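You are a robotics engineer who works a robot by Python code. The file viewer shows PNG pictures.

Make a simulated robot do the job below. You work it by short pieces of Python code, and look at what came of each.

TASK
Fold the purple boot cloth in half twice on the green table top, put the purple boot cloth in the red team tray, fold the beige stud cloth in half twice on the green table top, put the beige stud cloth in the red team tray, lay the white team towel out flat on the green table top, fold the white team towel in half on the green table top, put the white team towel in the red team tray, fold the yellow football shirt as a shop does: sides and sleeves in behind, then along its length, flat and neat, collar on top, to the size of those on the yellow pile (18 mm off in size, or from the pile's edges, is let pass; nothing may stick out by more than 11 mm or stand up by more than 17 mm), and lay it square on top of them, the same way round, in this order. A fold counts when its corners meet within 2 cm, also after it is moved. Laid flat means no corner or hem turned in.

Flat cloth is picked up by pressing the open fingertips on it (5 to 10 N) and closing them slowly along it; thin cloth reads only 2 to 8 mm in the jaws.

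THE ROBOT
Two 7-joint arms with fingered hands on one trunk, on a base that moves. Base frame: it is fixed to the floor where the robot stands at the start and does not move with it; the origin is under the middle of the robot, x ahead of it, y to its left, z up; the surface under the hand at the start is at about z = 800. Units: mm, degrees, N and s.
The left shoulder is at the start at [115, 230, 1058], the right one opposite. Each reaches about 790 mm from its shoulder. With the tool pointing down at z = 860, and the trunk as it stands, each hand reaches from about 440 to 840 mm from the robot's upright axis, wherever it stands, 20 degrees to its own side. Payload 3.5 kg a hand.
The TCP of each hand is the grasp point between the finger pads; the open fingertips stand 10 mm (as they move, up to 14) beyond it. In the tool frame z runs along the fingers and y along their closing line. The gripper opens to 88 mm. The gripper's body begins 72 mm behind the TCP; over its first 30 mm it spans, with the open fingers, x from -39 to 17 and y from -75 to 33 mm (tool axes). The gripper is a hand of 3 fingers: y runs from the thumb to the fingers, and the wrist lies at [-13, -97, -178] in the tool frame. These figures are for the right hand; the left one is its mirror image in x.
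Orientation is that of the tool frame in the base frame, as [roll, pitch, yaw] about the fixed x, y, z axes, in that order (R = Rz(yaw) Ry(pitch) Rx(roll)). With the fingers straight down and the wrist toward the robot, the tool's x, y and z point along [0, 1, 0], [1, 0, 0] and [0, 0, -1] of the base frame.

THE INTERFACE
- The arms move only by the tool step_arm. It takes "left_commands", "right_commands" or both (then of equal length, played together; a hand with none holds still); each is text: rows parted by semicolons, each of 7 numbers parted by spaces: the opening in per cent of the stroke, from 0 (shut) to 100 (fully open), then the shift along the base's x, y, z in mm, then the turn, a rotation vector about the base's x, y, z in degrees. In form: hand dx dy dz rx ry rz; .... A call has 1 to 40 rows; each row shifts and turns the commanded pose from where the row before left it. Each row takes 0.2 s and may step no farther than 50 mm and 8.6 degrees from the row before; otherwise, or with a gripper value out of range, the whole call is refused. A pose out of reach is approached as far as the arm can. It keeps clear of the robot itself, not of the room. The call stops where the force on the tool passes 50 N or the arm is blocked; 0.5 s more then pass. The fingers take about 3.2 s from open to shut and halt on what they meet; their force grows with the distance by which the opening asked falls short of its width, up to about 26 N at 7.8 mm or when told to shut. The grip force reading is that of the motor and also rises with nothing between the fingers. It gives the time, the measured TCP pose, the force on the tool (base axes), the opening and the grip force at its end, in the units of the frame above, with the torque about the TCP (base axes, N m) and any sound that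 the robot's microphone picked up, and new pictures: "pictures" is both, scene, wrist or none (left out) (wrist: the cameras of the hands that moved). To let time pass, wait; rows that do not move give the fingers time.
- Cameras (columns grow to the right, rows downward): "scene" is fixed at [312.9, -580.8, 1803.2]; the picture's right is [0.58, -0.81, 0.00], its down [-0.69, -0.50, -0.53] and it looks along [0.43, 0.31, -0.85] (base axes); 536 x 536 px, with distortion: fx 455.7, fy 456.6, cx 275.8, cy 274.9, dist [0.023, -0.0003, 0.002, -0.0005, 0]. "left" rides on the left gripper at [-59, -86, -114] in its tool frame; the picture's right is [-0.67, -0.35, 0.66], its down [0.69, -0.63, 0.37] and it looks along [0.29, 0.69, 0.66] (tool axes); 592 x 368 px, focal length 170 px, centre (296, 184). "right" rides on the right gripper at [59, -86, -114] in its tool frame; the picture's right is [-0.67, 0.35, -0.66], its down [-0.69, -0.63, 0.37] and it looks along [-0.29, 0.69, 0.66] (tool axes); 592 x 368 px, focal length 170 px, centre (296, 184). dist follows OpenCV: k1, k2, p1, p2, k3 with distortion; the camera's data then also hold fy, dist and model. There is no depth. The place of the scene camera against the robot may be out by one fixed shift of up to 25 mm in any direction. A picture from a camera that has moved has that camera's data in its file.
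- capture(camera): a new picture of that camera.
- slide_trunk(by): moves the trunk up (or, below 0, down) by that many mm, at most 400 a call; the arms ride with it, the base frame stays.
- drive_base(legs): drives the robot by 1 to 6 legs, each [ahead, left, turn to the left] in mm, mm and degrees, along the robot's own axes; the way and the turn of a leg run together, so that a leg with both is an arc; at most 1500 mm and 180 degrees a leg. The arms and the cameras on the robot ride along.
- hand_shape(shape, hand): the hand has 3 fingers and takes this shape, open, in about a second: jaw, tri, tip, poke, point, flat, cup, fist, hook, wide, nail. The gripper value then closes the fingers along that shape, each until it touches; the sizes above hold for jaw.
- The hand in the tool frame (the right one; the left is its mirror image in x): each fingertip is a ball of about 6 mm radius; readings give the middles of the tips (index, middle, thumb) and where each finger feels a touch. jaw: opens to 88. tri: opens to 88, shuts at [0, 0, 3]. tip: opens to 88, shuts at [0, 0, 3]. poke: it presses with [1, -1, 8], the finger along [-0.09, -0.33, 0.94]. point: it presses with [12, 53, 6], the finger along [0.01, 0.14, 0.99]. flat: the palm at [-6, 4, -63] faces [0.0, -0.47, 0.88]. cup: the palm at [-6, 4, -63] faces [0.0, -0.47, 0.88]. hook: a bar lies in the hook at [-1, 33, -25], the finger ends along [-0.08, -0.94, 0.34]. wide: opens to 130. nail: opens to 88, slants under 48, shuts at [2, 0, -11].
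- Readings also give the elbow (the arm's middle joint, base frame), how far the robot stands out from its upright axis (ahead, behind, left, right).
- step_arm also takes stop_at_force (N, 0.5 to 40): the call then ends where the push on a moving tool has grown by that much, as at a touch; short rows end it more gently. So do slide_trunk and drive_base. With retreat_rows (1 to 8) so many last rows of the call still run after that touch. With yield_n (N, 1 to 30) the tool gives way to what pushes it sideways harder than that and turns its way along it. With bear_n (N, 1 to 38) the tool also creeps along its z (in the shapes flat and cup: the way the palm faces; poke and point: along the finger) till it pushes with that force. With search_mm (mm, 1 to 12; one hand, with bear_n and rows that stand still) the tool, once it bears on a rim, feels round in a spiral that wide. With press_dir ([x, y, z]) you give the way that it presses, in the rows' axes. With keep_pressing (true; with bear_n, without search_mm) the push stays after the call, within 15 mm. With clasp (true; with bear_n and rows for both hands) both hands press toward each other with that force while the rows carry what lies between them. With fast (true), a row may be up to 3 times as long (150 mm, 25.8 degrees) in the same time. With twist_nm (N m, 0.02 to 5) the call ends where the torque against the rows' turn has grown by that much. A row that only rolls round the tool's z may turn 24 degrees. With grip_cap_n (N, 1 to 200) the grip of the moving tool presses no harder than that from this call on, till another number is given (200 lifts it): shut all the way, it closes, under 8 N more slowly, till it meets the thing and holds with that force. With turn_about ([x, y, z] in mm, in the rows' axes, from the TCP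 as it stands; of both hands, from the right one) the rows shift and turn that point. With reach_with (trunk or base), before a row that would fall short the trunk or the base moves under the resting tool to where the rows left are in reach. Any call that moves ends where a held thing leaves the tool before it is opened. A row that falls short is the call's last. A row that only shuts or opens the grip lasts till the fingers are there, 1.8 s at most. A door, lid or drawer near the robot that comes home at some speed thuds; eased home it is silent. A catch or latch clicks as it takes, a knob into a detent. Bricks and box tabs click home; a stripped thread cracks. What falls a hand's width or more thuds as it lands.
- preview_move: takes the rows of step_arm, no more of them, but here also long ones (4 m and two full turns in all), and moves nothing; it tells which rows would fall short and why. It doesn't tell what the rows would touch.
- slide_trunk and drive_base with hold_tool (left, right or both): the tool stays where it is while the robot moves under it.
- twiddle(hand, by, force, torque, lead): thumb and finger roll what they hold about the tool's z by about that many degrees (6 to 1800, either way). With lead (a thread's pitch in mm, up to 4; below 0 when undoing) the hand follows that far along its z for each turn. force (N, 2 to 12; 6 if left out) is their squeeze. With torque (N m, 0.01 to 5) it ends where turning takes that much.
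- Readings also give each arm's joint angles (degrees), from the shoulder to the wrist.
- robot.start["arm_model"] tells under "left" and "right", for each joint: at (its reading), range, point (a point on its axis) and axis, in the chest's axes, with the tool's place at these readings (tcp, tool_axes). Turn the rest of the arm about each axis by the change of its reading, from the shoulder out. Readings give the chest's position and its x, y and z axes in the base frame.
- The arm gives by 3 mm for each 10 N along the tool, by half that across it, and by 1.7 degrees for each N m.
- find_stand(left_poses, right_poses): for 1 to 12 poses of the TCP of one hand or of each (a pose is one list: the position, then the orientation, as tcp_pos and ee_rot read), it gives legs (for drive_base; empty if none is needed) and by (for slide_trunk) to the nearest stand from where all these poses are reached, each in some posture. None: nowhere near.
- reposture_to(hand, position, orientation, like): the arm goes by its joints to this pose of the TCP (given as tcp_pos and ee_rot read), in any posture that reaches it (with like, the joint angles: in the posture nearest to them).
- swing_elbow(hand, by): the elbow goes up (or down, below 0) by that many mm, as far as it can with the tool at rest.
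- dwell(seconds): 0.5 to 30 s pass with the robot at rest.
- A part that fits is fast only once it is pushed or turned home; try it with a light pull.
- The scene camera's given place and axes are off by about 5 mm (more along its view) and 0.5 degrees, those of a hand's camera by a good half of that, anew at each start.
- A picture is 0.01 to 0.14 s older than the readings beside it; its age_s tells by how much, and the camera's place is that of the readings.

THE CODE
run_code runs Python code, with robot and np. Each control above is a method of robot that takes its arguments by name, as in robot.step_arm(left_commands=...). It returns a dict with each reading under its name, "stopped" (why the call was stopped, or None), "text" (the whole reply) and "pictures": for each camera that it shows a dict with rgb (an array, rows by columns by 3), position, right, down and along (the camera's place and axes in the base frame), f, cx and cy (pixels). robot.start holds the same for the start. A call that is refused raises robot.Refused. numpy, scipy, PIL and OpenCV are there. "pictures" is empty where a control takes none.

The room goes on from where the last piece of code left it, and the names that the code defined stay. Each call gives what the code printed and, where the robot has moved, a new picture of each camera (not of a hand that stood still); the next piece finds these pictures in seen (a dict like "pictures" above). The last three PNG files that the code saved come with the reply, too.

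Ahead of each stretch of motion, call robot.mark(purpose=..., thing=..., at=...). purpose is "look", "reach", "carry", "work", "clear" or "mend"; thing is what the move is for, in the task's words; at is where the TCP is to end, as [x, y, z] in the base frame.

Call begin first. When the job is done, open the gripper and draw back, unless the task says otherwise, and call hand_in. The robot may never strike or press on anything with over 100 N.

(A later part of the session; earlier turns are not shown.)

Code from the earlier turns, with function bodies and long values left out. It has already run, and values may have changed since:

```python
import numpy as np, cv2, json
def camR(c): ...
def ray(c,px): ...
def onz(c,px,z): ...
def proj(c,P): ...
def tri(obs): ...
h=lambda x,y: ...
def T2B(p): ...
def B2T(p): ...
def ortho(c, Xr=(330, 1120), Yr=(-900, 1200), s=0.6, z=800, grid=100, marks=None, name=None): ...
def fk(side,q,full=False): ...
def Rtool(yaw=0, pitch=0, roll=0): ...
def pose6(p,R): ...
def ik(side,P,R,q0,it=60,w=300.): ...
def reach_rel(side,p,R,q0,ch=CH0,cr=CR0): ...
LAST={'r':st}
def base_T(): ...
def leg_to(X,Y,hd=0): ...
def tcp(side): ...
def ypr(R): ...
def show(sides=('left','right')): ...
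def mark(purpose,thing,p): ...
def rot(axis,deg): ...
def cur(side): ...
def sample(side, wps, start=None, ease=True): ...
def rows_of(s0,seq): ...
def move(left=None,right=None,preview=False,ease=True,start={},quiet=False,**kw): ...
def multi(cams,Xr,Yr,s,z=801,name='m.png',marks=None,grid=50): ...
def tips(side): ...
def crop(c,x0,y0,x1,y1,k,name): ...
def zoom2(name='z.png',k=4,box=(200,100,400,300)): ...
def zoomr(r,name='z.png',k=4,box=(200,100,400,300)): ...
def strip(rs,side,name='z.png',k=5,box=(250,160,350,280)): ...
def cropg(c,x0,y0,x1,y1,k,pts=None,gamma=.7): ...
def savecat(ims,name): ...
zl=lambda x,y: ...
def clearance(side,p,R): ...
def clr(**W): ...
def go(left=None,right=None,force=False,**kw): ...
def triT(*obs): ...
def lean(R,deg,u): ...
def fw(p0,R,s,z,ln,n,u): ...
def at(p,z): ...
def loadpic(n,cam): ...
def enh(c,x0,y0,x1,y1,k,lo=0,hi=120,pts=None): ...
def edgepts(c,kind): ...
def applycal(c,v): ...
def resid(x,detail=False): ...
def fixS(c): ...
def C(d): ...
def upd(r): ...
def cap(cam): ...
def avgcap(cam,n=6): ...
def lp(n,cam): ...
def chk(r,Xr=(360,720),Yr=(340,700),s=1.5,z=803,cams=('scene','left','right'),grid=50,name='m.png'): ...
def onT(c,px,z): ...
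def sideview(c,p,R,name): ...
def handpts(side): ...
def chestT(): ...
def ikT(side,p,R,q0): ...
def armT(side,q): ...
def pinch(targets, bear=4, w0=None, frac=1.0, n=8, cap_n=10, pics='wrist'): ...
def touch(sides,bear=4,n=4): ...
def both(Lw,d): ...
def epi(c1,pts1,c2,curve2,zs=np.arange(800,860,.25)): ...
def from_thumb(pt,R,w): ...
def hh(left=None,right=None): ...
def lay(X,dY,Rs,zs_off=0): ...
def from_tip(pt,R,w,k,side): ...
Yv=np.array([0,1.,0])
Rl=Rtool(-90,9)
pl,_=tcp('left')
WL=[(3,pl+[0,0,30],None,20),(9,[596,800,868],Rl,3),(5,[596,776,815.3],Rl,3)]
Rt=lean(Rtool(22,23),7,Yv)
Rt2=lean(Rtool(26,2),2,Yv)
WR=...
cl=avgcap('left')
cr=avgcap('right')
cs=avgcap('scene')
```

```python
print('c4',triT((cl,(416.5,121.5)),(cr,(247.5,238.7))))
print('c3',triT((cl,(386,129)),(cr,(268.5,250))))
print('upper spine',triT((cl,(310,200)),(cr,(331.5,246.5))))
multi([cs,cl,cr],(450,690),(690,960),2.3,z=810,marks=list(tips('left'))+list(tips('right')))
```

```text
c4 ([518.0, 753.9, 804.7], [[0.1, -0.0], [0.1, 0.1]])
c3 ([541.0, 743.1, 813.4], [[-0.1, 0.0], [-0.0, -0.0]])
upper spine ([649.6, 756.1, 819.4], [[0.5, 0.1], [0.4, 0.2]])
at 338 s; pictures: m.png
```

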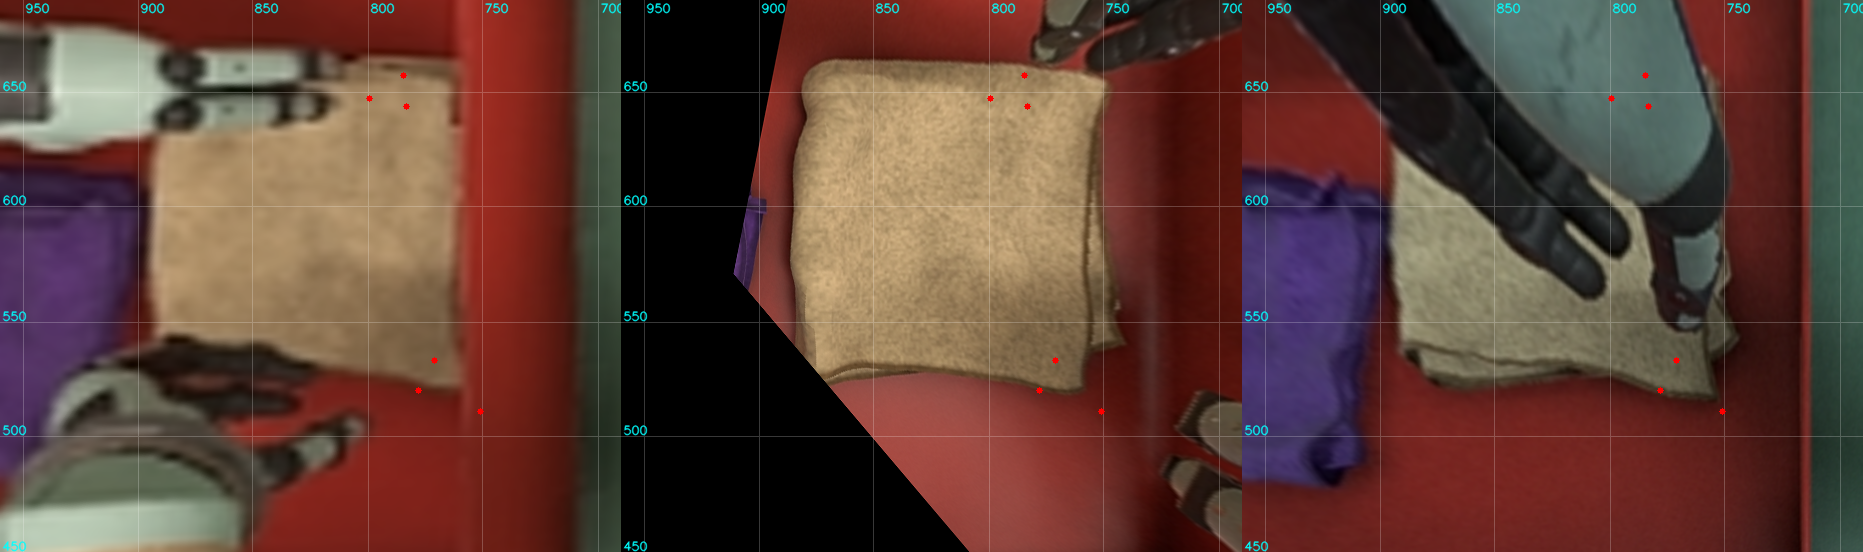

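```python
Rl=Rtool(-72,3)
WL=[(4,[618,782,850],Rl,3),(4,[616,778,817.8],Rl,3)]
WR=[(6,from_thumb([521,757,856],Rt,12),Rt,12),(6,from_thumb([521.5,757.5,812.0],Rt,12),Rt,12),(6,from_thumb([538.5,753,814.2],Rt,12),Rt,12)]
hh(WL,WR)
p=move(left=WL+[(8,[678,772,820.3],Rl,3)],preview=True)
mark('mend','beige stud cloth',WR[-1][1])
r=go(left=WL,right=WR,pictures='both')
print(tips('left').round(1),tips('right').round(1))
cl=avgcap('left');cr=avgcap('right')
savecat([cropg(cl,270,90,430,250,5,gamma=.6),cropg(cr,220,130,380,290,5,gamma=.6)],'a.png')
```

```text
hand-hand (34.5, 17)
left 16 rows, max step [11.4  3.5]
every row is in reach
left fingertips at the last pose, as now bent (base frame): [[1018.0, -52.0, 818.0], [1030.0, -60.0, 818.0], [1031.0, -42.0, 818.0]]
left clearance (17.6, 'trayR5')
right clearance (9.0, 'trayR3')
left 8 rows, max step [11.   3.5]
right 18 rows, max step [10.1  7.4]
t 341.5 stopped None base [ 6.220e+01  8.632e+02 -8.000e-01] chest z 1118.3
  left [615.1 778.  818.3] ypr [-72.2   3.1   0.1] w 3.1 gf 0.0 F [ 0.7 -0.1  5.2] q [88, 28, -84, 73, 104, -40, -2]
  right [548.  758.2 820.7] ypr [24.5 20.1 -6.9] w 12.5 gf 0.1 F [-0.1 -0.1  0.8] q [36, 42, -46, 125, 26, -78, 69]
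  >> ["left joints allow a turn about the tool's z of: [50.0, 0.0]", "right joints allow a turn about the tool's z of: [70.0, -170.0]"]
[[612.8 769.4 815.8]
 [625.8 773.8 815.8]
 [612.6 785.7 815.1]] [[557.5 767.1 821.5]
 [562.1 753.1 822.1]
 [538.5 753.4 814.3]]
at 342 s; pictures: scene, right, left, a.png
```

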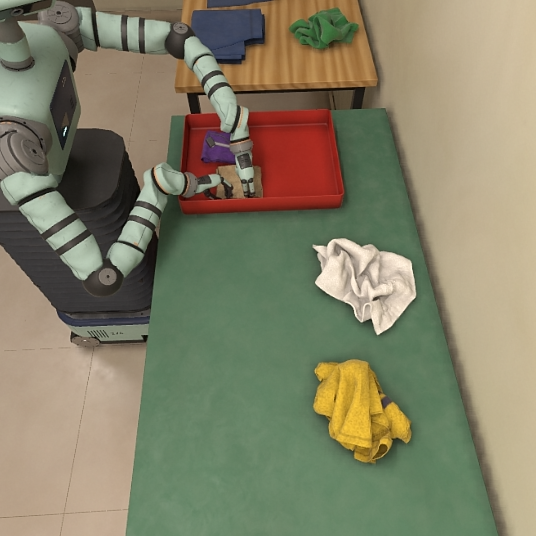

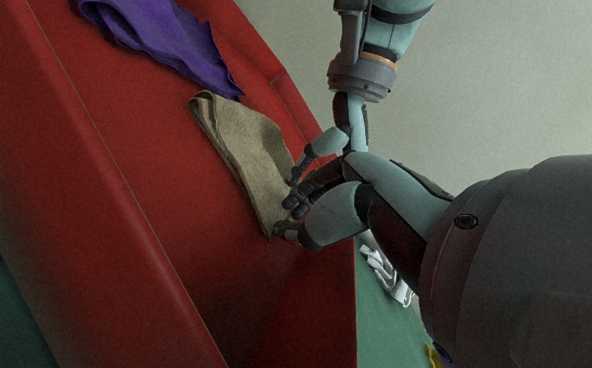

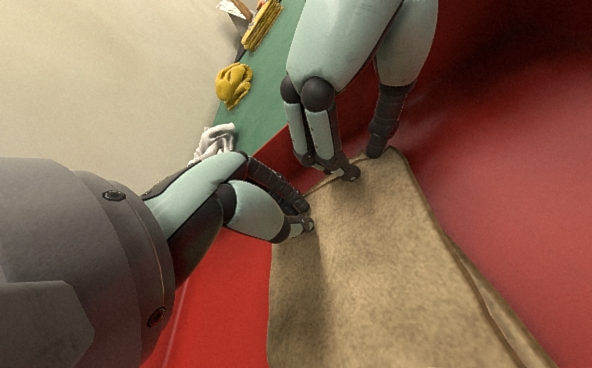

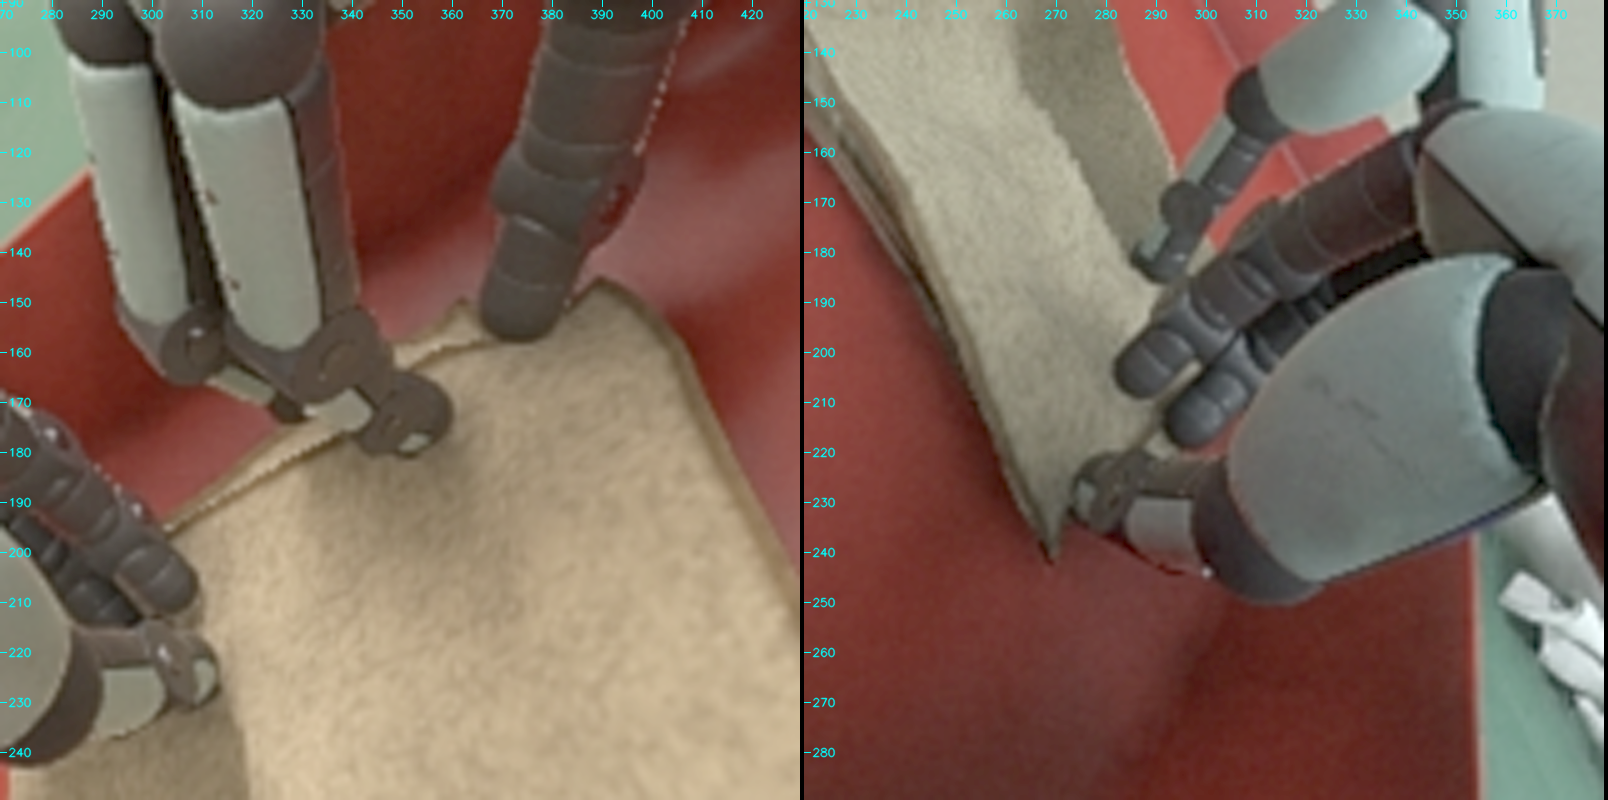

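```python
print('c4',triT((cl,(390,144.5)),(cr,(269,242.5))))
print('c3',onT(cl,(362,149),811))
print(LAST['r']['text'])
```

```text
c4 ([528.3, 749.0, 804.5], [[-0.9, -0.7], [-1.1, -0.3]])
c3 [[546.8 744.6 811. ]]
clock: 341.5
left_tcp_pos: [991.8, 2.9, 818.3]
left_ee_rot: [176.9, -0.1, -33.7]
left_force: [0.4, -0.6, 5.2]
left_ft_torque: [0.06, -0.04, 0.06]
left_grip_width: 3.1
left_finger_force: 0.0
left_shape: jaw
left_fingertips: [[-4.9, 7.3, 2.9], [8.9, 7.1, 2.9], [-0.1, -8.3, 2.8]]
left_joint angles: [87.5, 27.7, -84.2, 72.9, 103.7, -40.5, -2.4]
left_elbow: [1154.0, 347.0, 1072.0]
right_tcp_pos: [934.5, 43.1, 820.7]
right_ee_rot: [159.8, 6.5, 60.6]
right_force: [-0.1, 0.0, 0.8]
right_ft_torque: [-0.14, 0.0, -0.02]
right_grip_width: 12.5
right_finger_force: 0.1
right_shape: jaw
right_fingertips: [[4.6, 11.9, 3.0], [-10.1, 10.6, 3.6], [-0.1, -12.2, 2.4]]
right_joint angles: [35.6, 42.5, -46.5, 125.0, 25.5, -78.3, 69.2]
right_elbow: [525.0, 63.0, 910.0]
left joints allow a turn about the tool's z of: [50.0, 0.0]
right joints allow a turn about the tool's z of: [70.0, -170.0]
trunk travel left (down, up): [-197.0, 257.0]
robot x, y, heading: [714.3, 488.7, -52.3]
stands out: [580.0, 260.0, 330.0, 480.0]
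chest position: [728.4, 465.9, 1118.3]
chest axes: [[0.6024, -0.778, -0.1784], [0.7907, 0.6121, 0.0007], [0.1087, -0.1415, 0.984]]
at 342 s; pictures: none, as the robot has not moved
```

```python
cs=avgcap('scene')
multi([cs,cl,cr],(490,690),(720,920),3,z=812,marks=list(tips('left'))+list(tips('right')))
savecat([cropg(cl,295,135,415,215,9,gamma=.6),cropg(cr,240,170,310,250,9,gamma=.5)],'a.png')
```

```text
at 342 s; pictures: m.png, a.png
```

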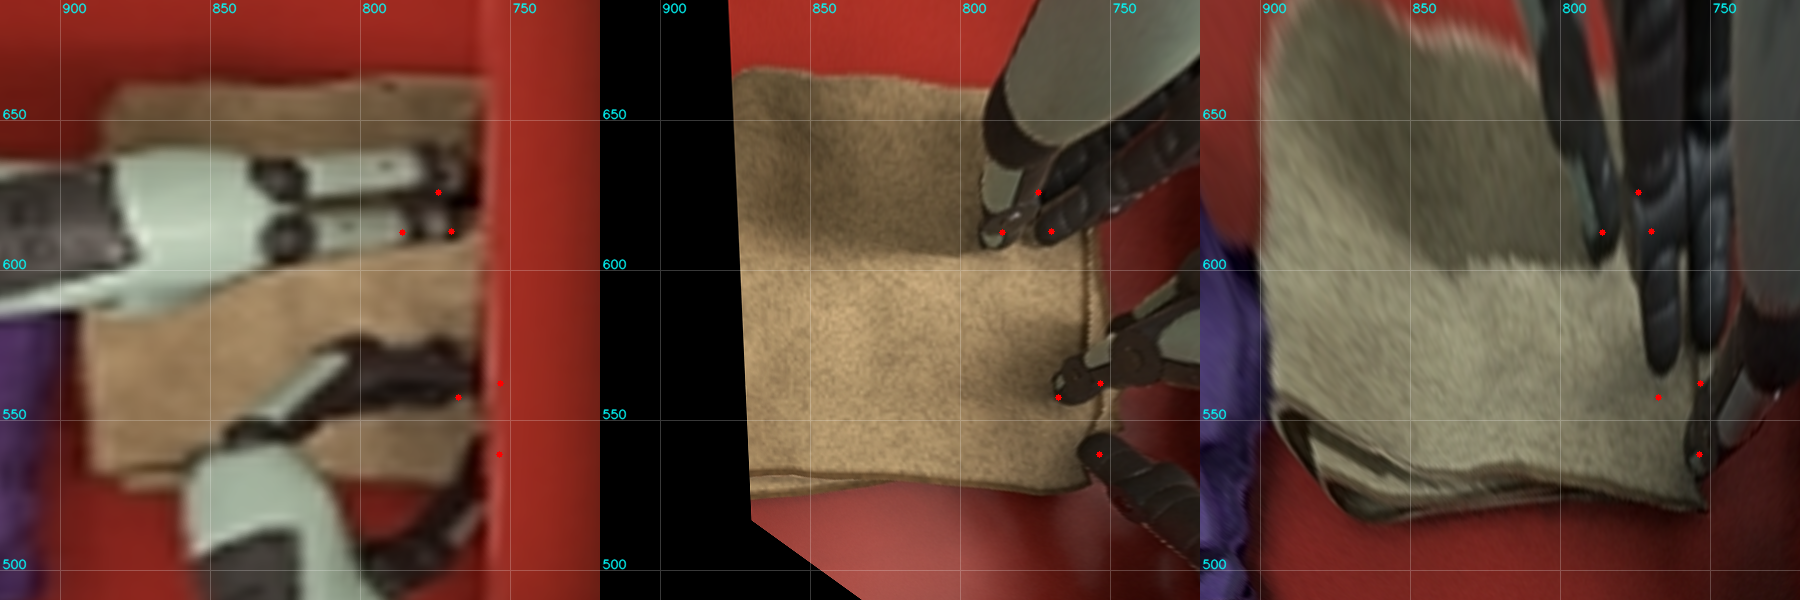

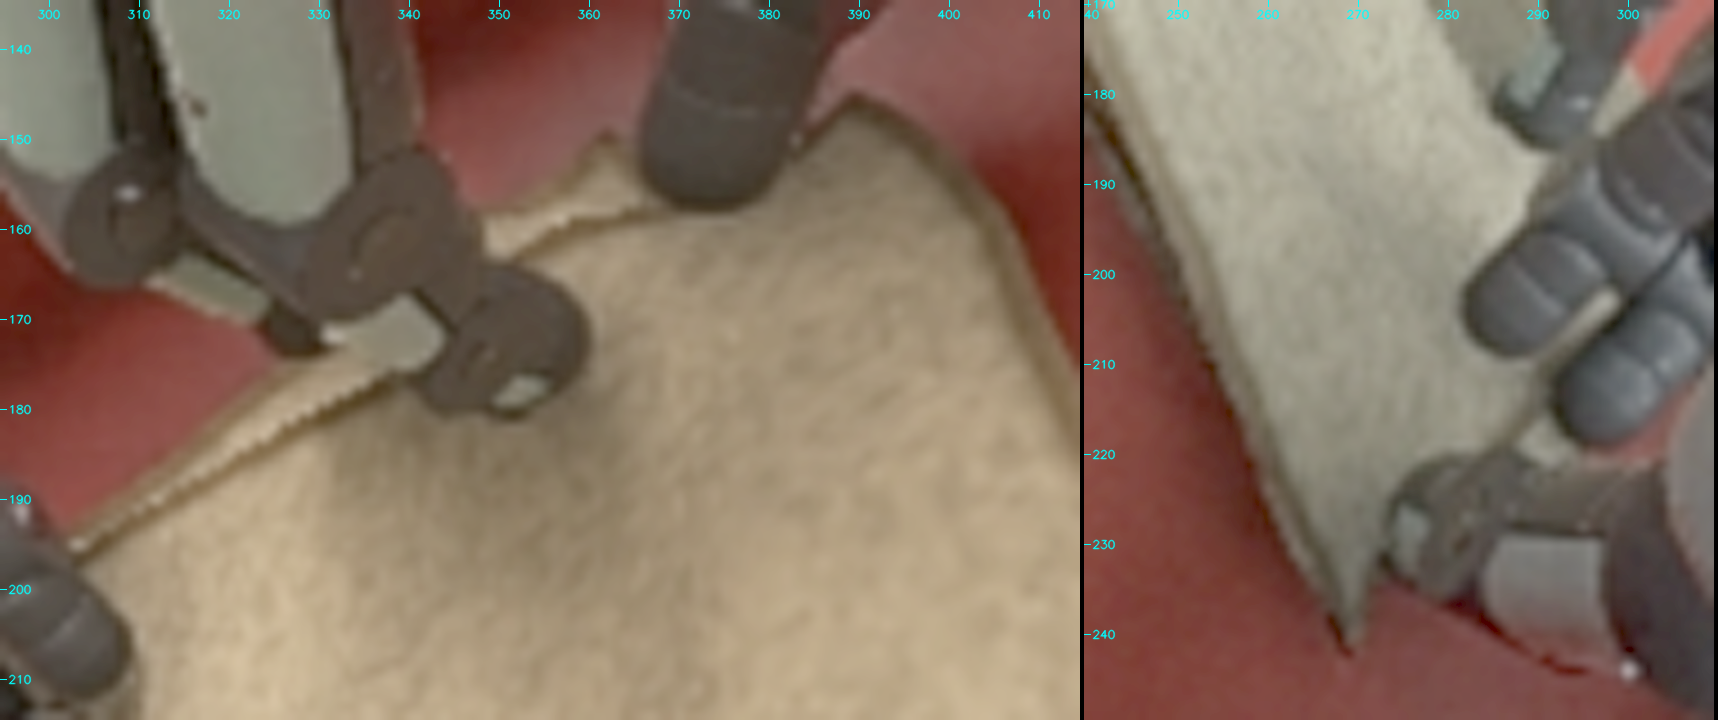

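```python
WR=[(2,from_thumb([535,754,822],Rt,12),Rt,12),(2,from_thumb([530.5,755.5,820],Rt,12),Rt,12),(4,from_thumb([530.5,755.5,811.0],Rt,12),Rt,12),(1,None,None,12),(5,from_thumb([541.5,754,812.2],Rt,12),Rt,12)]
mark('mend','beige stud cloth',WR[-1][1])
r=go(right=WR,pictures='wrist')
print(tips('right').round(1))
cl=avgcap('left');cr=avgcap('right')
savecat([cropg(cl,295,135,415,215,9,gamma=.6),cropg(cr,240,170,310,250,9,gamma=.5)],'a.png')
```

```text
right clearance (9.3, 'trayR3')
right 14 rows, max step [4.7 0.1]
t 344.7 stopped None base [ 6.220e+01  8.632e+02 -8.000e-01] chest z 1118.3
  right [550.4 758.2 819.2] ypr [24.5 20.  -7. ] w 12.1 gf 0.0 F [-1.5 -0.5  2.2] q [36, 42, -46, 124, 26, -78, 69]
  >> ["right joints allow a turn about the tool's z of: [70.0, -170.0]"]
[[560.  767.1 819.9]
 [564.6 753.1 820.6]
 [540.  753.1 813.3]]
at 345 s; pictures: scene, a.png
```

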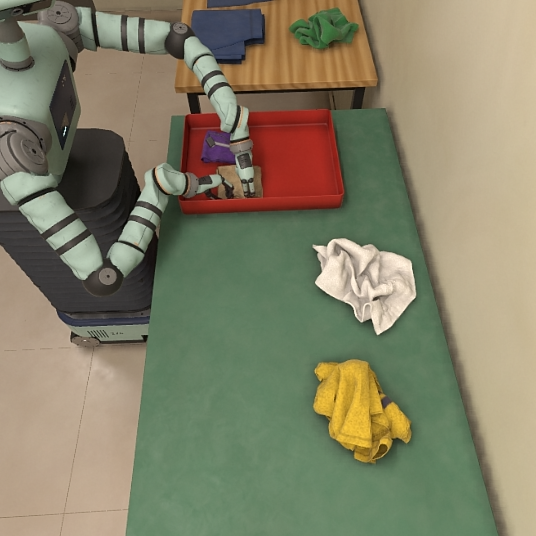

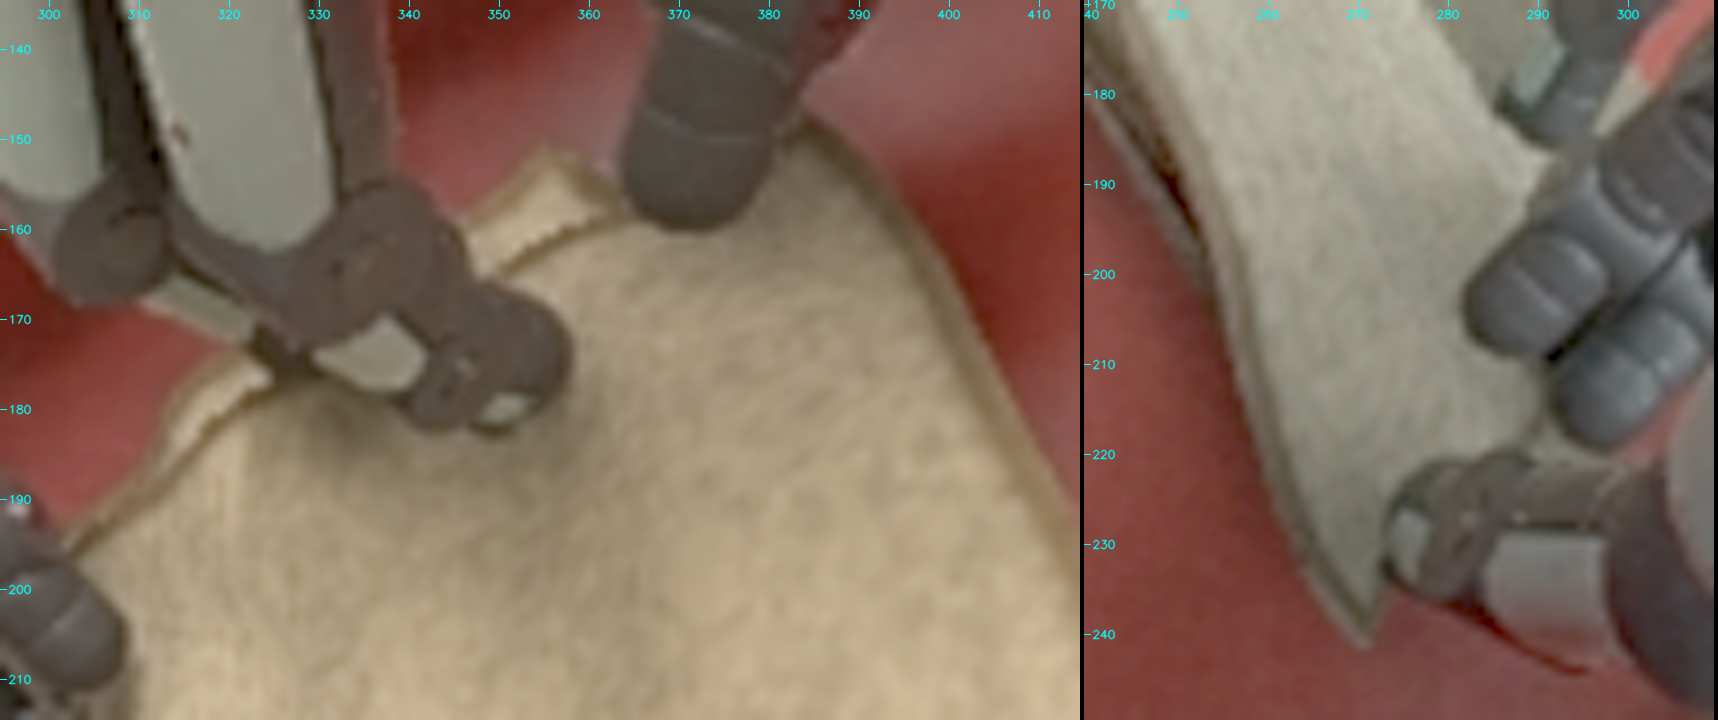

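```python
Rn=lean(Rtool(12,22),10,Yv)
WR=[(2,tcp('right')[0]+[0,0,10],None,3),(4,from_thumb([545,752,838],Rn,3),Rn,3)]
hh(None,WR)
mark('mend','beige stud cloth',WR[-1][1])
r=go(right=WR,pictures='wrist')
print(tips('right').round(1))
cl=avgcap('left');cr=avgcap('right')
savecat([cropg(cl,295,125,415,215,8,gamma=.6),cropg(cr,250,190,340,280,9,gamma=.5)],'a.png')
```

```text
hand-hand (24.3, 4)
right clearance (10.8, 'trayR3')
right 6 rows, max step [6.  2.6]
t 346.5 stopped None base [ 6.220e+01  8.632e+02 -8.000e-01] chest z 1118.3
  right [550.2 754.2 842.8] ypr [ 15.4  19.7 -10.3] w 2.7 gf 0.0 F [-0.2 -0.3 -0.5] q [36, 35, -44, 127, 26, -99, 76]
  >> ["right joints allow a turn about the tool's z of: [70.0, -170.0]"]
[[558.  760.8 840. ]
 [561.  746.3 845.2]
 [543.7 751.8 837.5]]
at 346 s; pictures: scene, right, a.png
```

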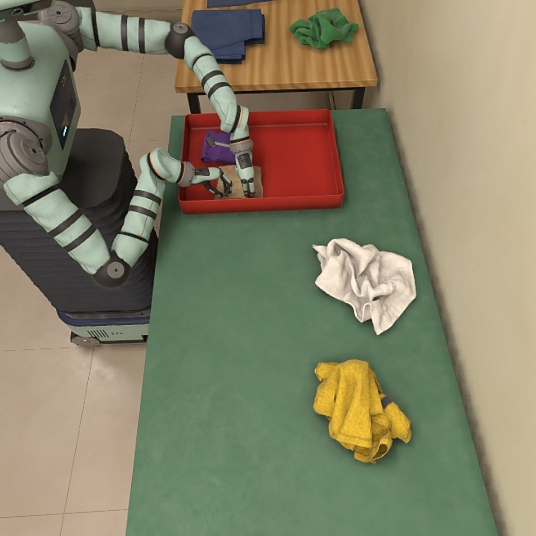

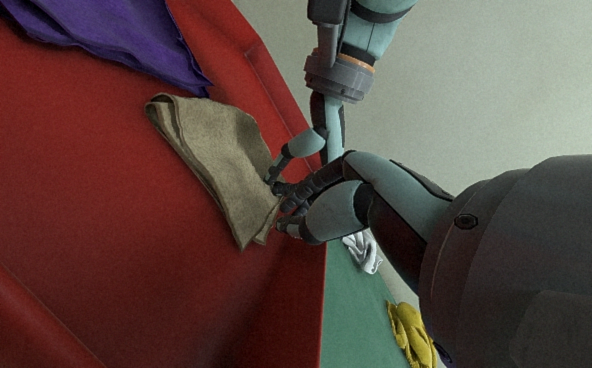

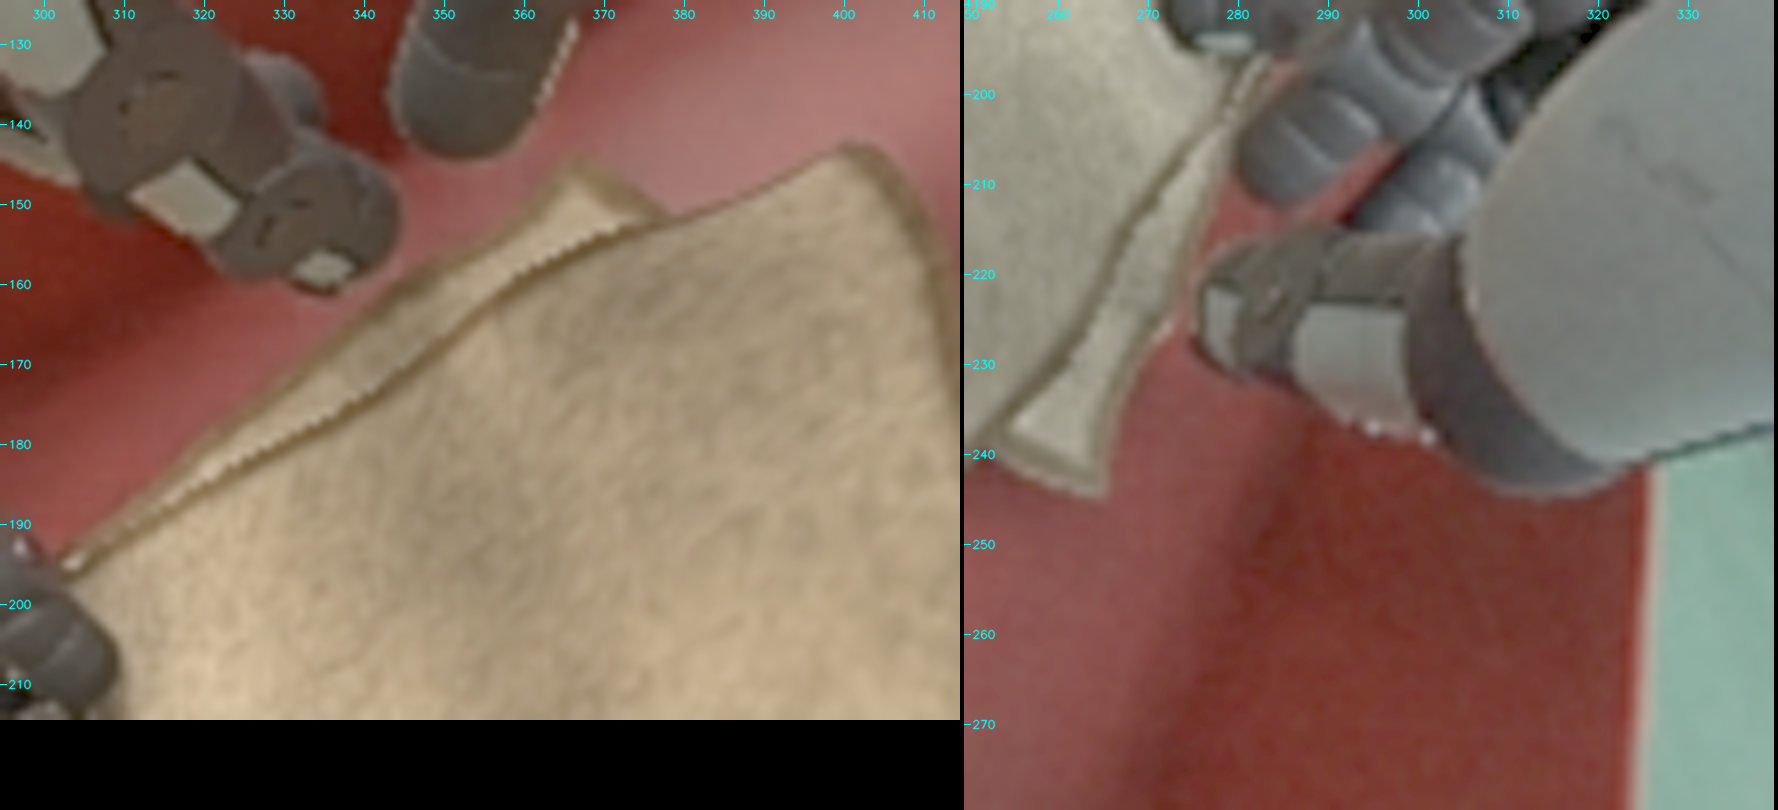

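```python
print('c3',triT((cl,(366,143.5)),(cr,(265.5,244.7))))
print('c4',triT((cl,(400,142)),(cr,(242,251))))
print('cross',triT((cl,(378.5,152)),(cr,(252,237))))
epi(cl,[(368,154),(358,160),(348,169),(330,180)],cr,[(253,236),(259,229),(264,221),(268,213),(273,206),(279,199)],zs=np.arange(803,830,.25));
```

```text
c3 ([542.8, 740.9, 811.4], [[-1.1, -1.0], [-1.3, -0.3]])
c4 ([522.4, 753.2, 805.9], [[-1.2, -1.0], [-1.4, -0.3]])
cross ([537.9, 754.2, 808.8], [[-0.5, -0.4], [-0.6, -0.1]])
(368, 154) [544.5 755.2 813.5] 0.08
(358, 160) [552.9 756.1 814.5] 0.06
(348, 169) [565.  752.9 807. ] 0.07
(330, 180) [582.1 757.2 811.5] 0.06
at 346 s; pictures: none, as the robot has not moved
```

```python
Rn=lean(Rtool(12,25),5,Yv)
WR=[(3,from_thumb([546,746,826],Rn,16),Rn,16),(5,from_thumb([546.5,745.5,809.5],Rn,16),Rn,16)]
WL=[(2,[618,780,832],Rl,3),(3,[633,786,830],Rl,3),(3,[633,786,818.3],Rl,3)]
hh(WL,WR)
mark('mend','beige stud cloth',WR[-1][1])
r=go(left=WL,right=WR,pictures='wrist')
print(tips('right').round(1))
cl=avgcap('left');cr=avgcap('right')
savecat([cropg(cl,295,105,415,215,8,gamma=.6),cropg(cr,230,170,340,280,8,gamma=.5)],'a.png')
```

```text
hand-hand (29.6, 0)
left clearance (18.6, 'trayR5')
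right clearance (1.9, 'trayN0')
left 8 rows, max step [7.3 0.1]
right 8 rows, max step [5.4 2.1]
t 348.5 stopped None base [ 6.220e+01  8.632e+02 -8.000e-01] chest z 1118.3
  left [632.9 786.1 818.3] ypr [-71.7   3.    0. ] w 2.7 gf 0.1 F [0.7 2.1 1.6] q [86, 27, -82, 68, 107, -43, -8]
  right [557.6 748.7 819.7] ypr [14.3 23.8 -5.5] w 15.2 gf 0.1 F [-0.5  0.4  4.5] q [33, 38, -46, 124, 17, -83, 78]
  >> ["left joints allow a turn about the tool's z of: [40.0, -10.0]", "right joints allow a turn about the tool's z of: [70.0, -80.0]"]
[[570.1 757.2 821.8]
 [573.7 741.8 823.2]
 [545.6 745.5 811.8]]
at 348 s; pictures: scene, right, left, a.png
```

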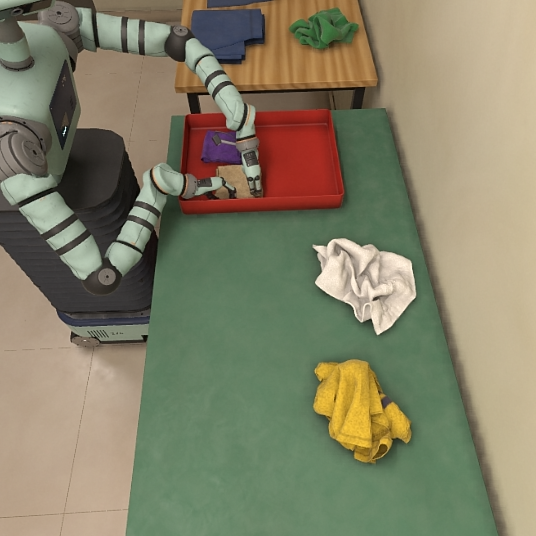

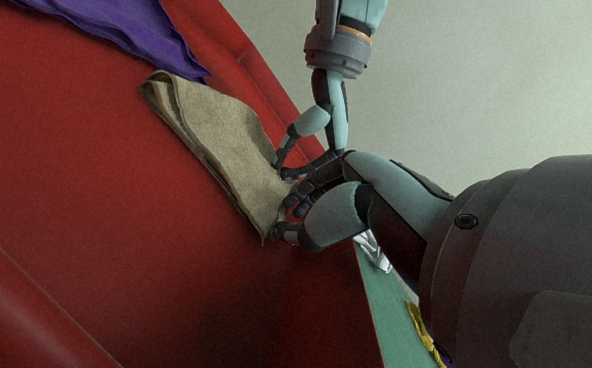

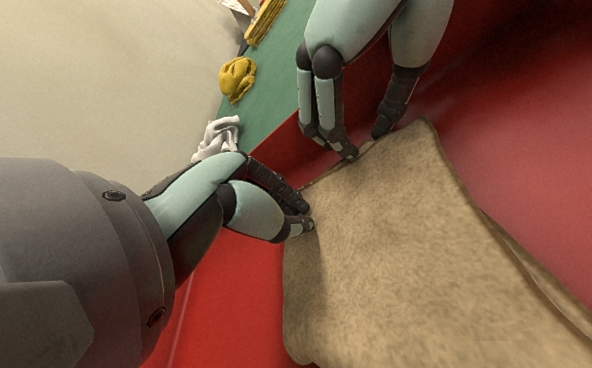

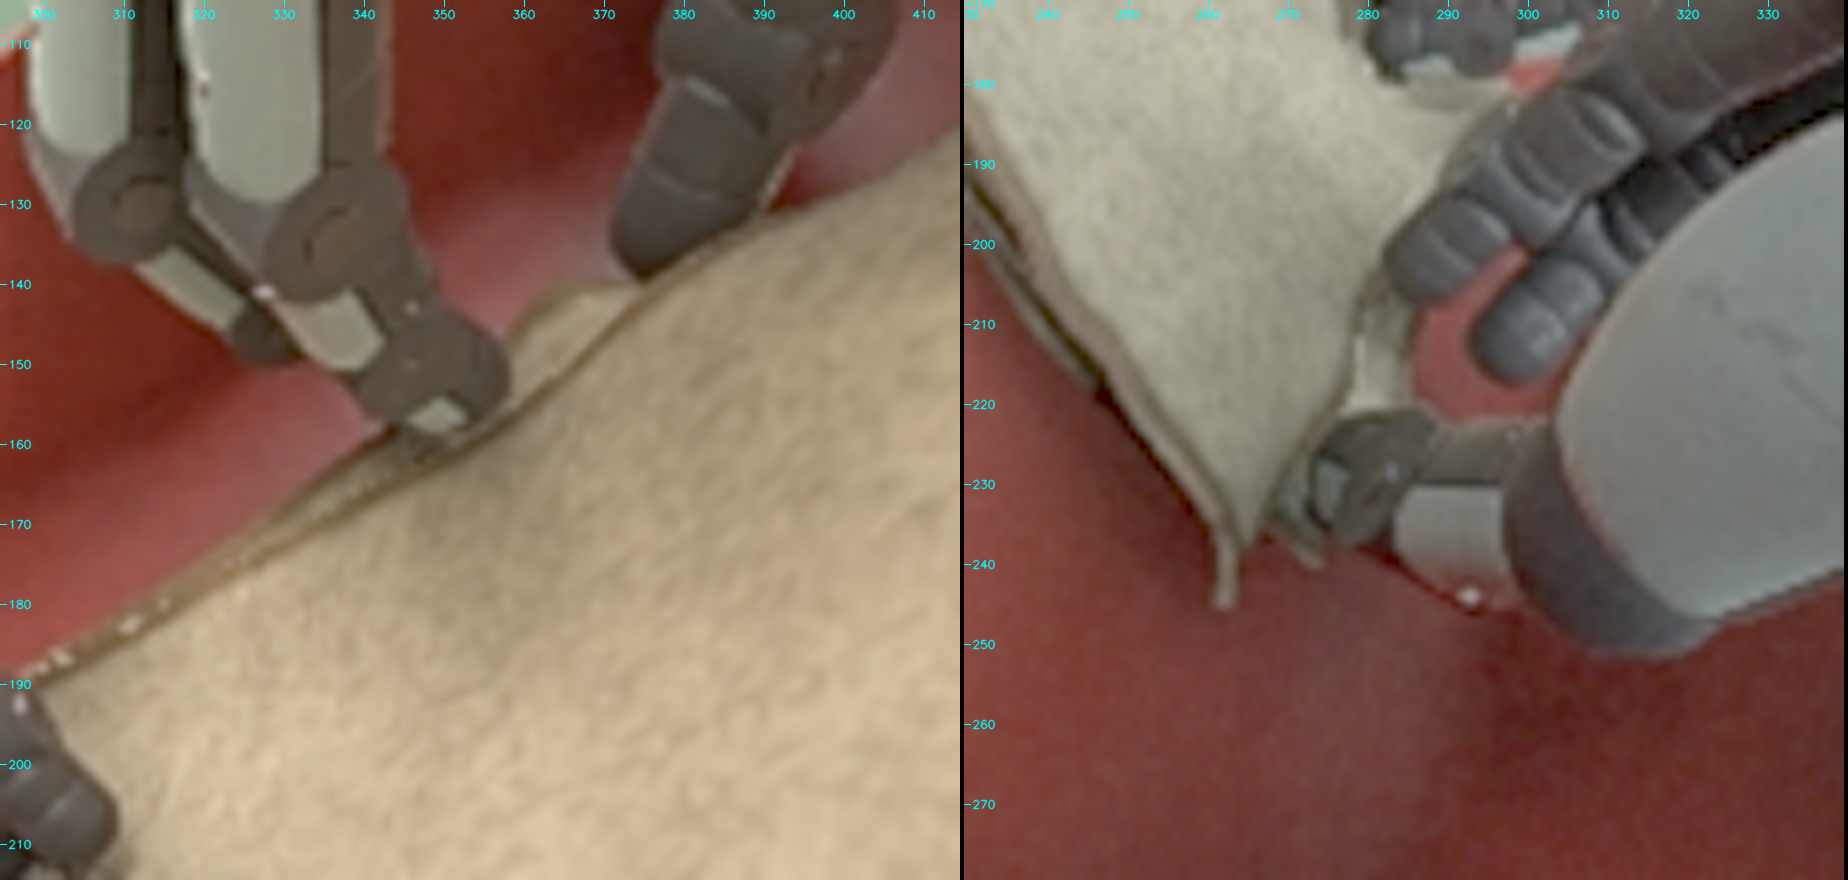

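```python
mark('mend','beige stud cloth',[648,781,818])
r=go(left=[(1,[633,786,817.9],Rl,3),(7,[648,781,817.9],Rl,3)],pictures='wrist')
cl=avgcap('left');cr=avgcap('right')
savecat([cropg(cl,295,95,435,215,7,gamma=.6),cropg(cr,230,170,340,280,8,gamma=.5)],'a.png')
```

```text
left clearance (20.6, 'trayR5')
left 8 rows, max step [3.3 0.3]
t 350.6 stopped None base [ 6.220e+01  8.632e+02 -8.000e-01] chest z 1118.3
  left [647.9 781.3 818. ] ypr [-72.2   3.   -0. ] w 2.7 gf 0.1 F [-0.3  0.5  3.3] q [86, 24, -79, 61, 111, -46, -13]
  >> ["left joints allow a turn about the tool's z of: [30.0, -10.0]"]
at 351 s; pictures: scene, left, a.png
```

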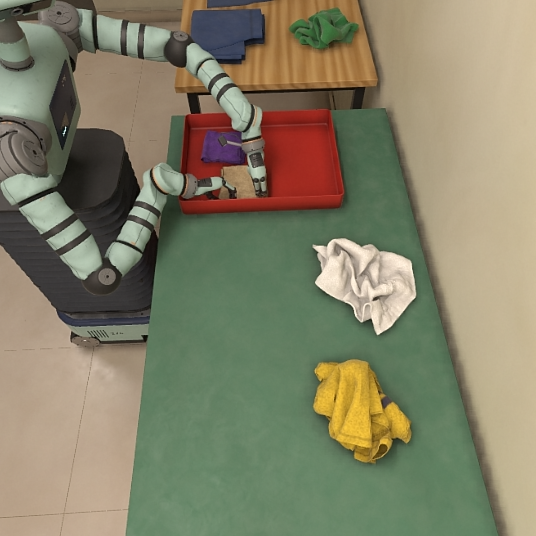

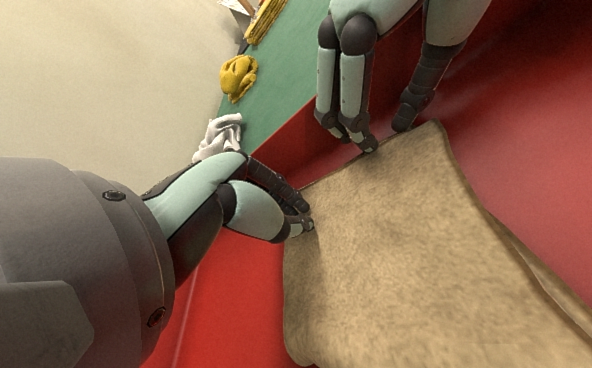

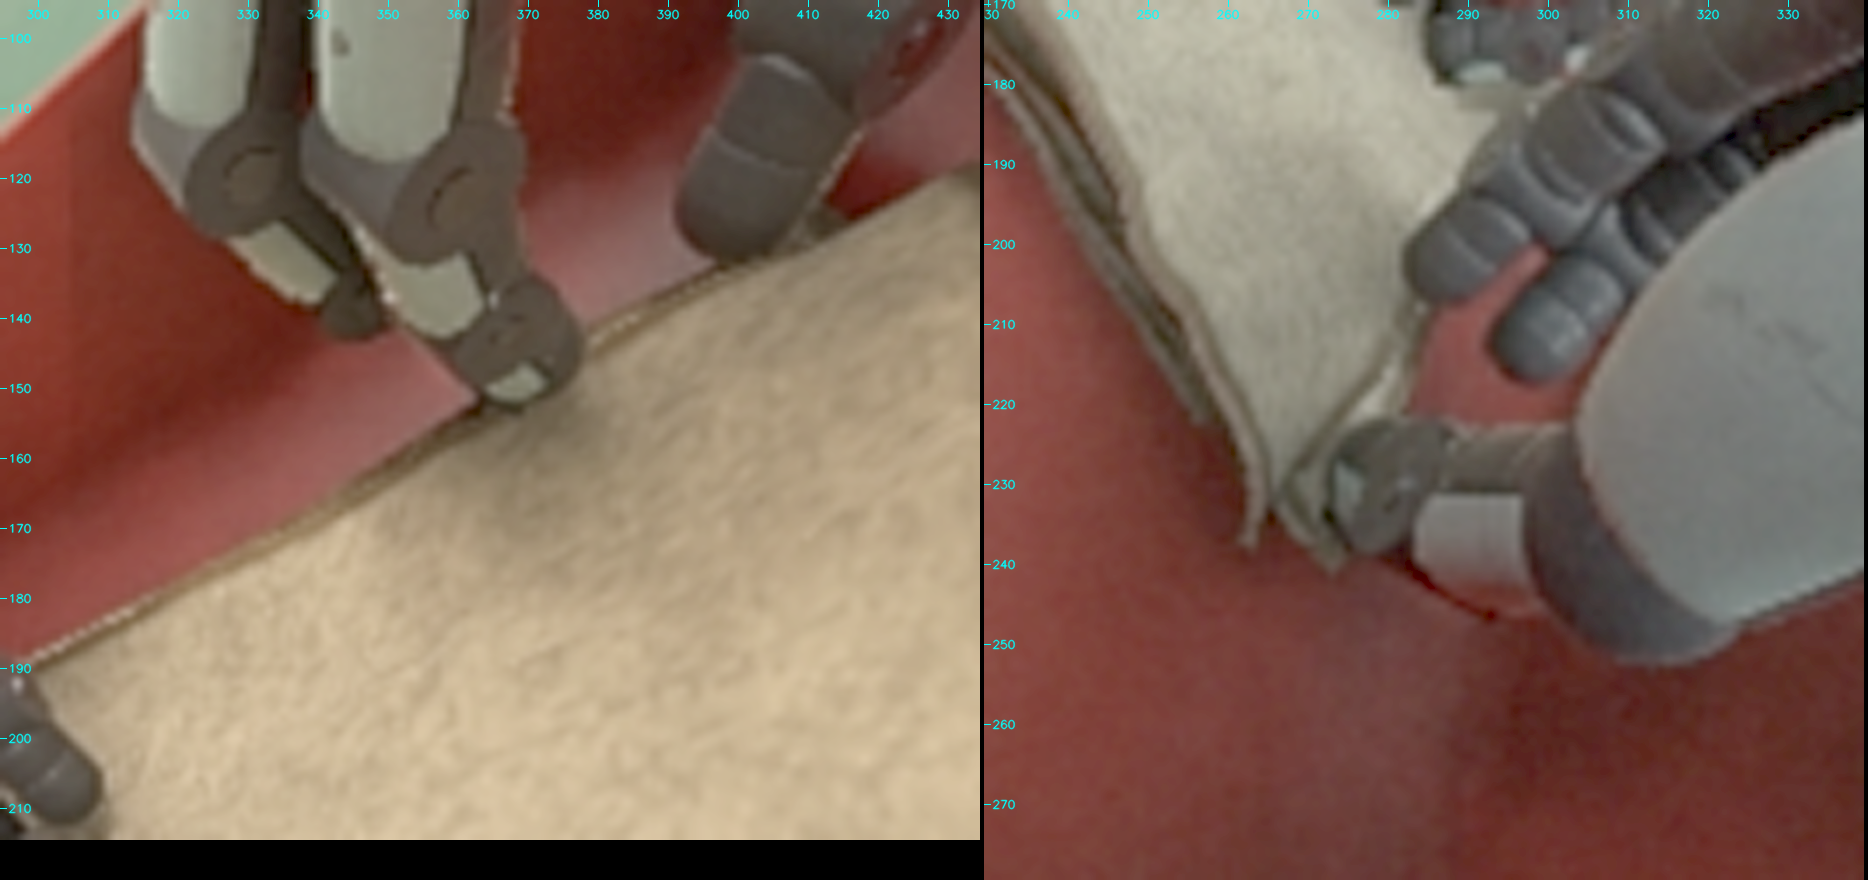

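```python
savecat([cropg(cl,385,100,465,170,11,gamma=.6),cropg(cr,235,190,295,250,13,gamma=.5)],'a.png')
print('c4',triT((cl,(436,118.5)),(cr,(262.5,238.5))))
print('c3',onT(cr,(273,241),805), 'c1/2',onT(cr,(257,223.5),805))
```

```text
c4 ([529.6, 752.7, 805.6], [[-2.1, -1.9], [-2.5, -0.6]])
c3 [[540.8 741.5 805. ]] c1/2 [[538.4 761.3 805. ]]
at 351 s; pictures: a.png
```

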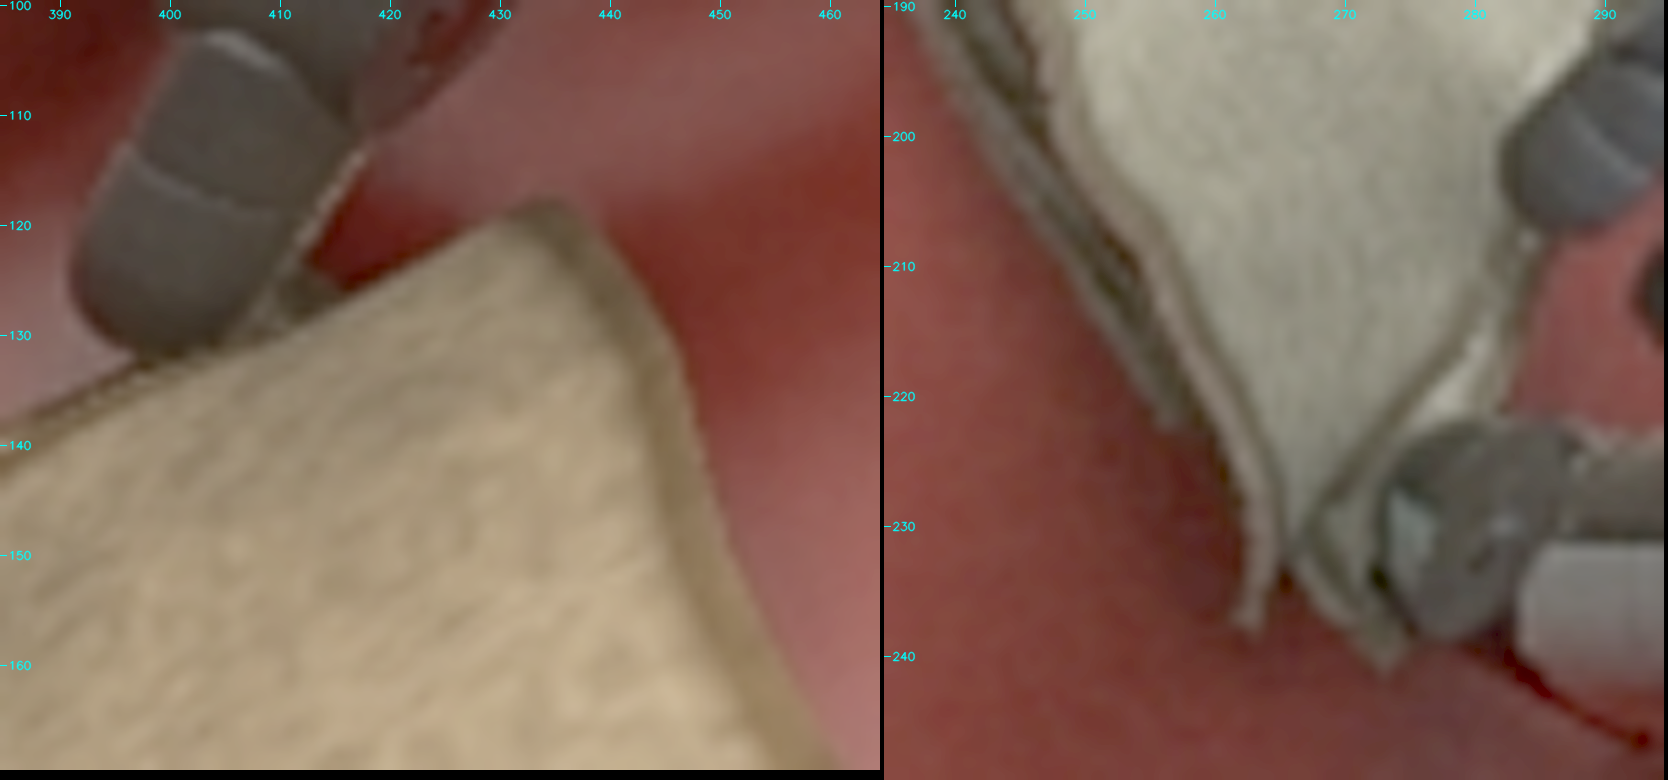

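```python
pr,Rr_=tcp('right');pl,_=tcp('left')
Rd=Rtool(-80,0.5)
WR=[(3,pr+[0,0,25],None,16),(8,[490,750,895],Rtool(62,2),16),(6,[468,745,885],Rtool(70,2),16)]
WL=[(3,pl+[0,0,22],None,40),(4,[604,822,842],Rd,50),(4,[604,822,818.2],Rd,50),(2,None,None,50),(8,[552,820,818.2],Rd,50),(3,[560,830,862],Rd,50)]
hh(WL,WR)
mark('mend','beige stud cloth',WL[-2][1])
r=go(left=WL,right=WR,pictures='both')
cl=avgcap('left');cr=avgcap('right');cs=avgcap('scene')
savecat([cropg(cl,290,80,450,240,5,gamma=.6),cropg(cr,240,170,380,290,7,gamma=.5)],'a.png')
multi([cs,cl,cr],(430,670),(700,960),2.3,z=810,marks=list(tips('left'))+list(tips('right')))
```

```text
hand-hand (39.1, 5)
left clearance (20.9, 'trayR5')
right clearance (6.9, 'trayR3')
left 24 rows, max step [22.  2.]
right 17 rows, max step [13.6  6.7]
t 355.7 stopped None base [ 6.220e+01  8.632e+02 -8.000e-01] chest z 1119.1
  left [560.2 829.5 862.1] ypr [-79.7   0.5  -0.1] w 51.9 gf 0.0 F [1.3 0.1 0.4] q [89, 42, -83, 94, 106, -46, 0]
  right [468.6 744.9 882.3] ypr [70.1  2.5  0.2] w 16.4 gf 0.0 F [1.  0.6 2.1] q [53, 64, -46, 128, 94, -67, 16]
  >> ["left joints allow a turn about the tool's z of: [120.0, -130.0]", "right joints allow a turn about the tool's z of: [90.0, -260.0]"]
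at 356 s; pictures: scene, right, left, a.png, m.png
```

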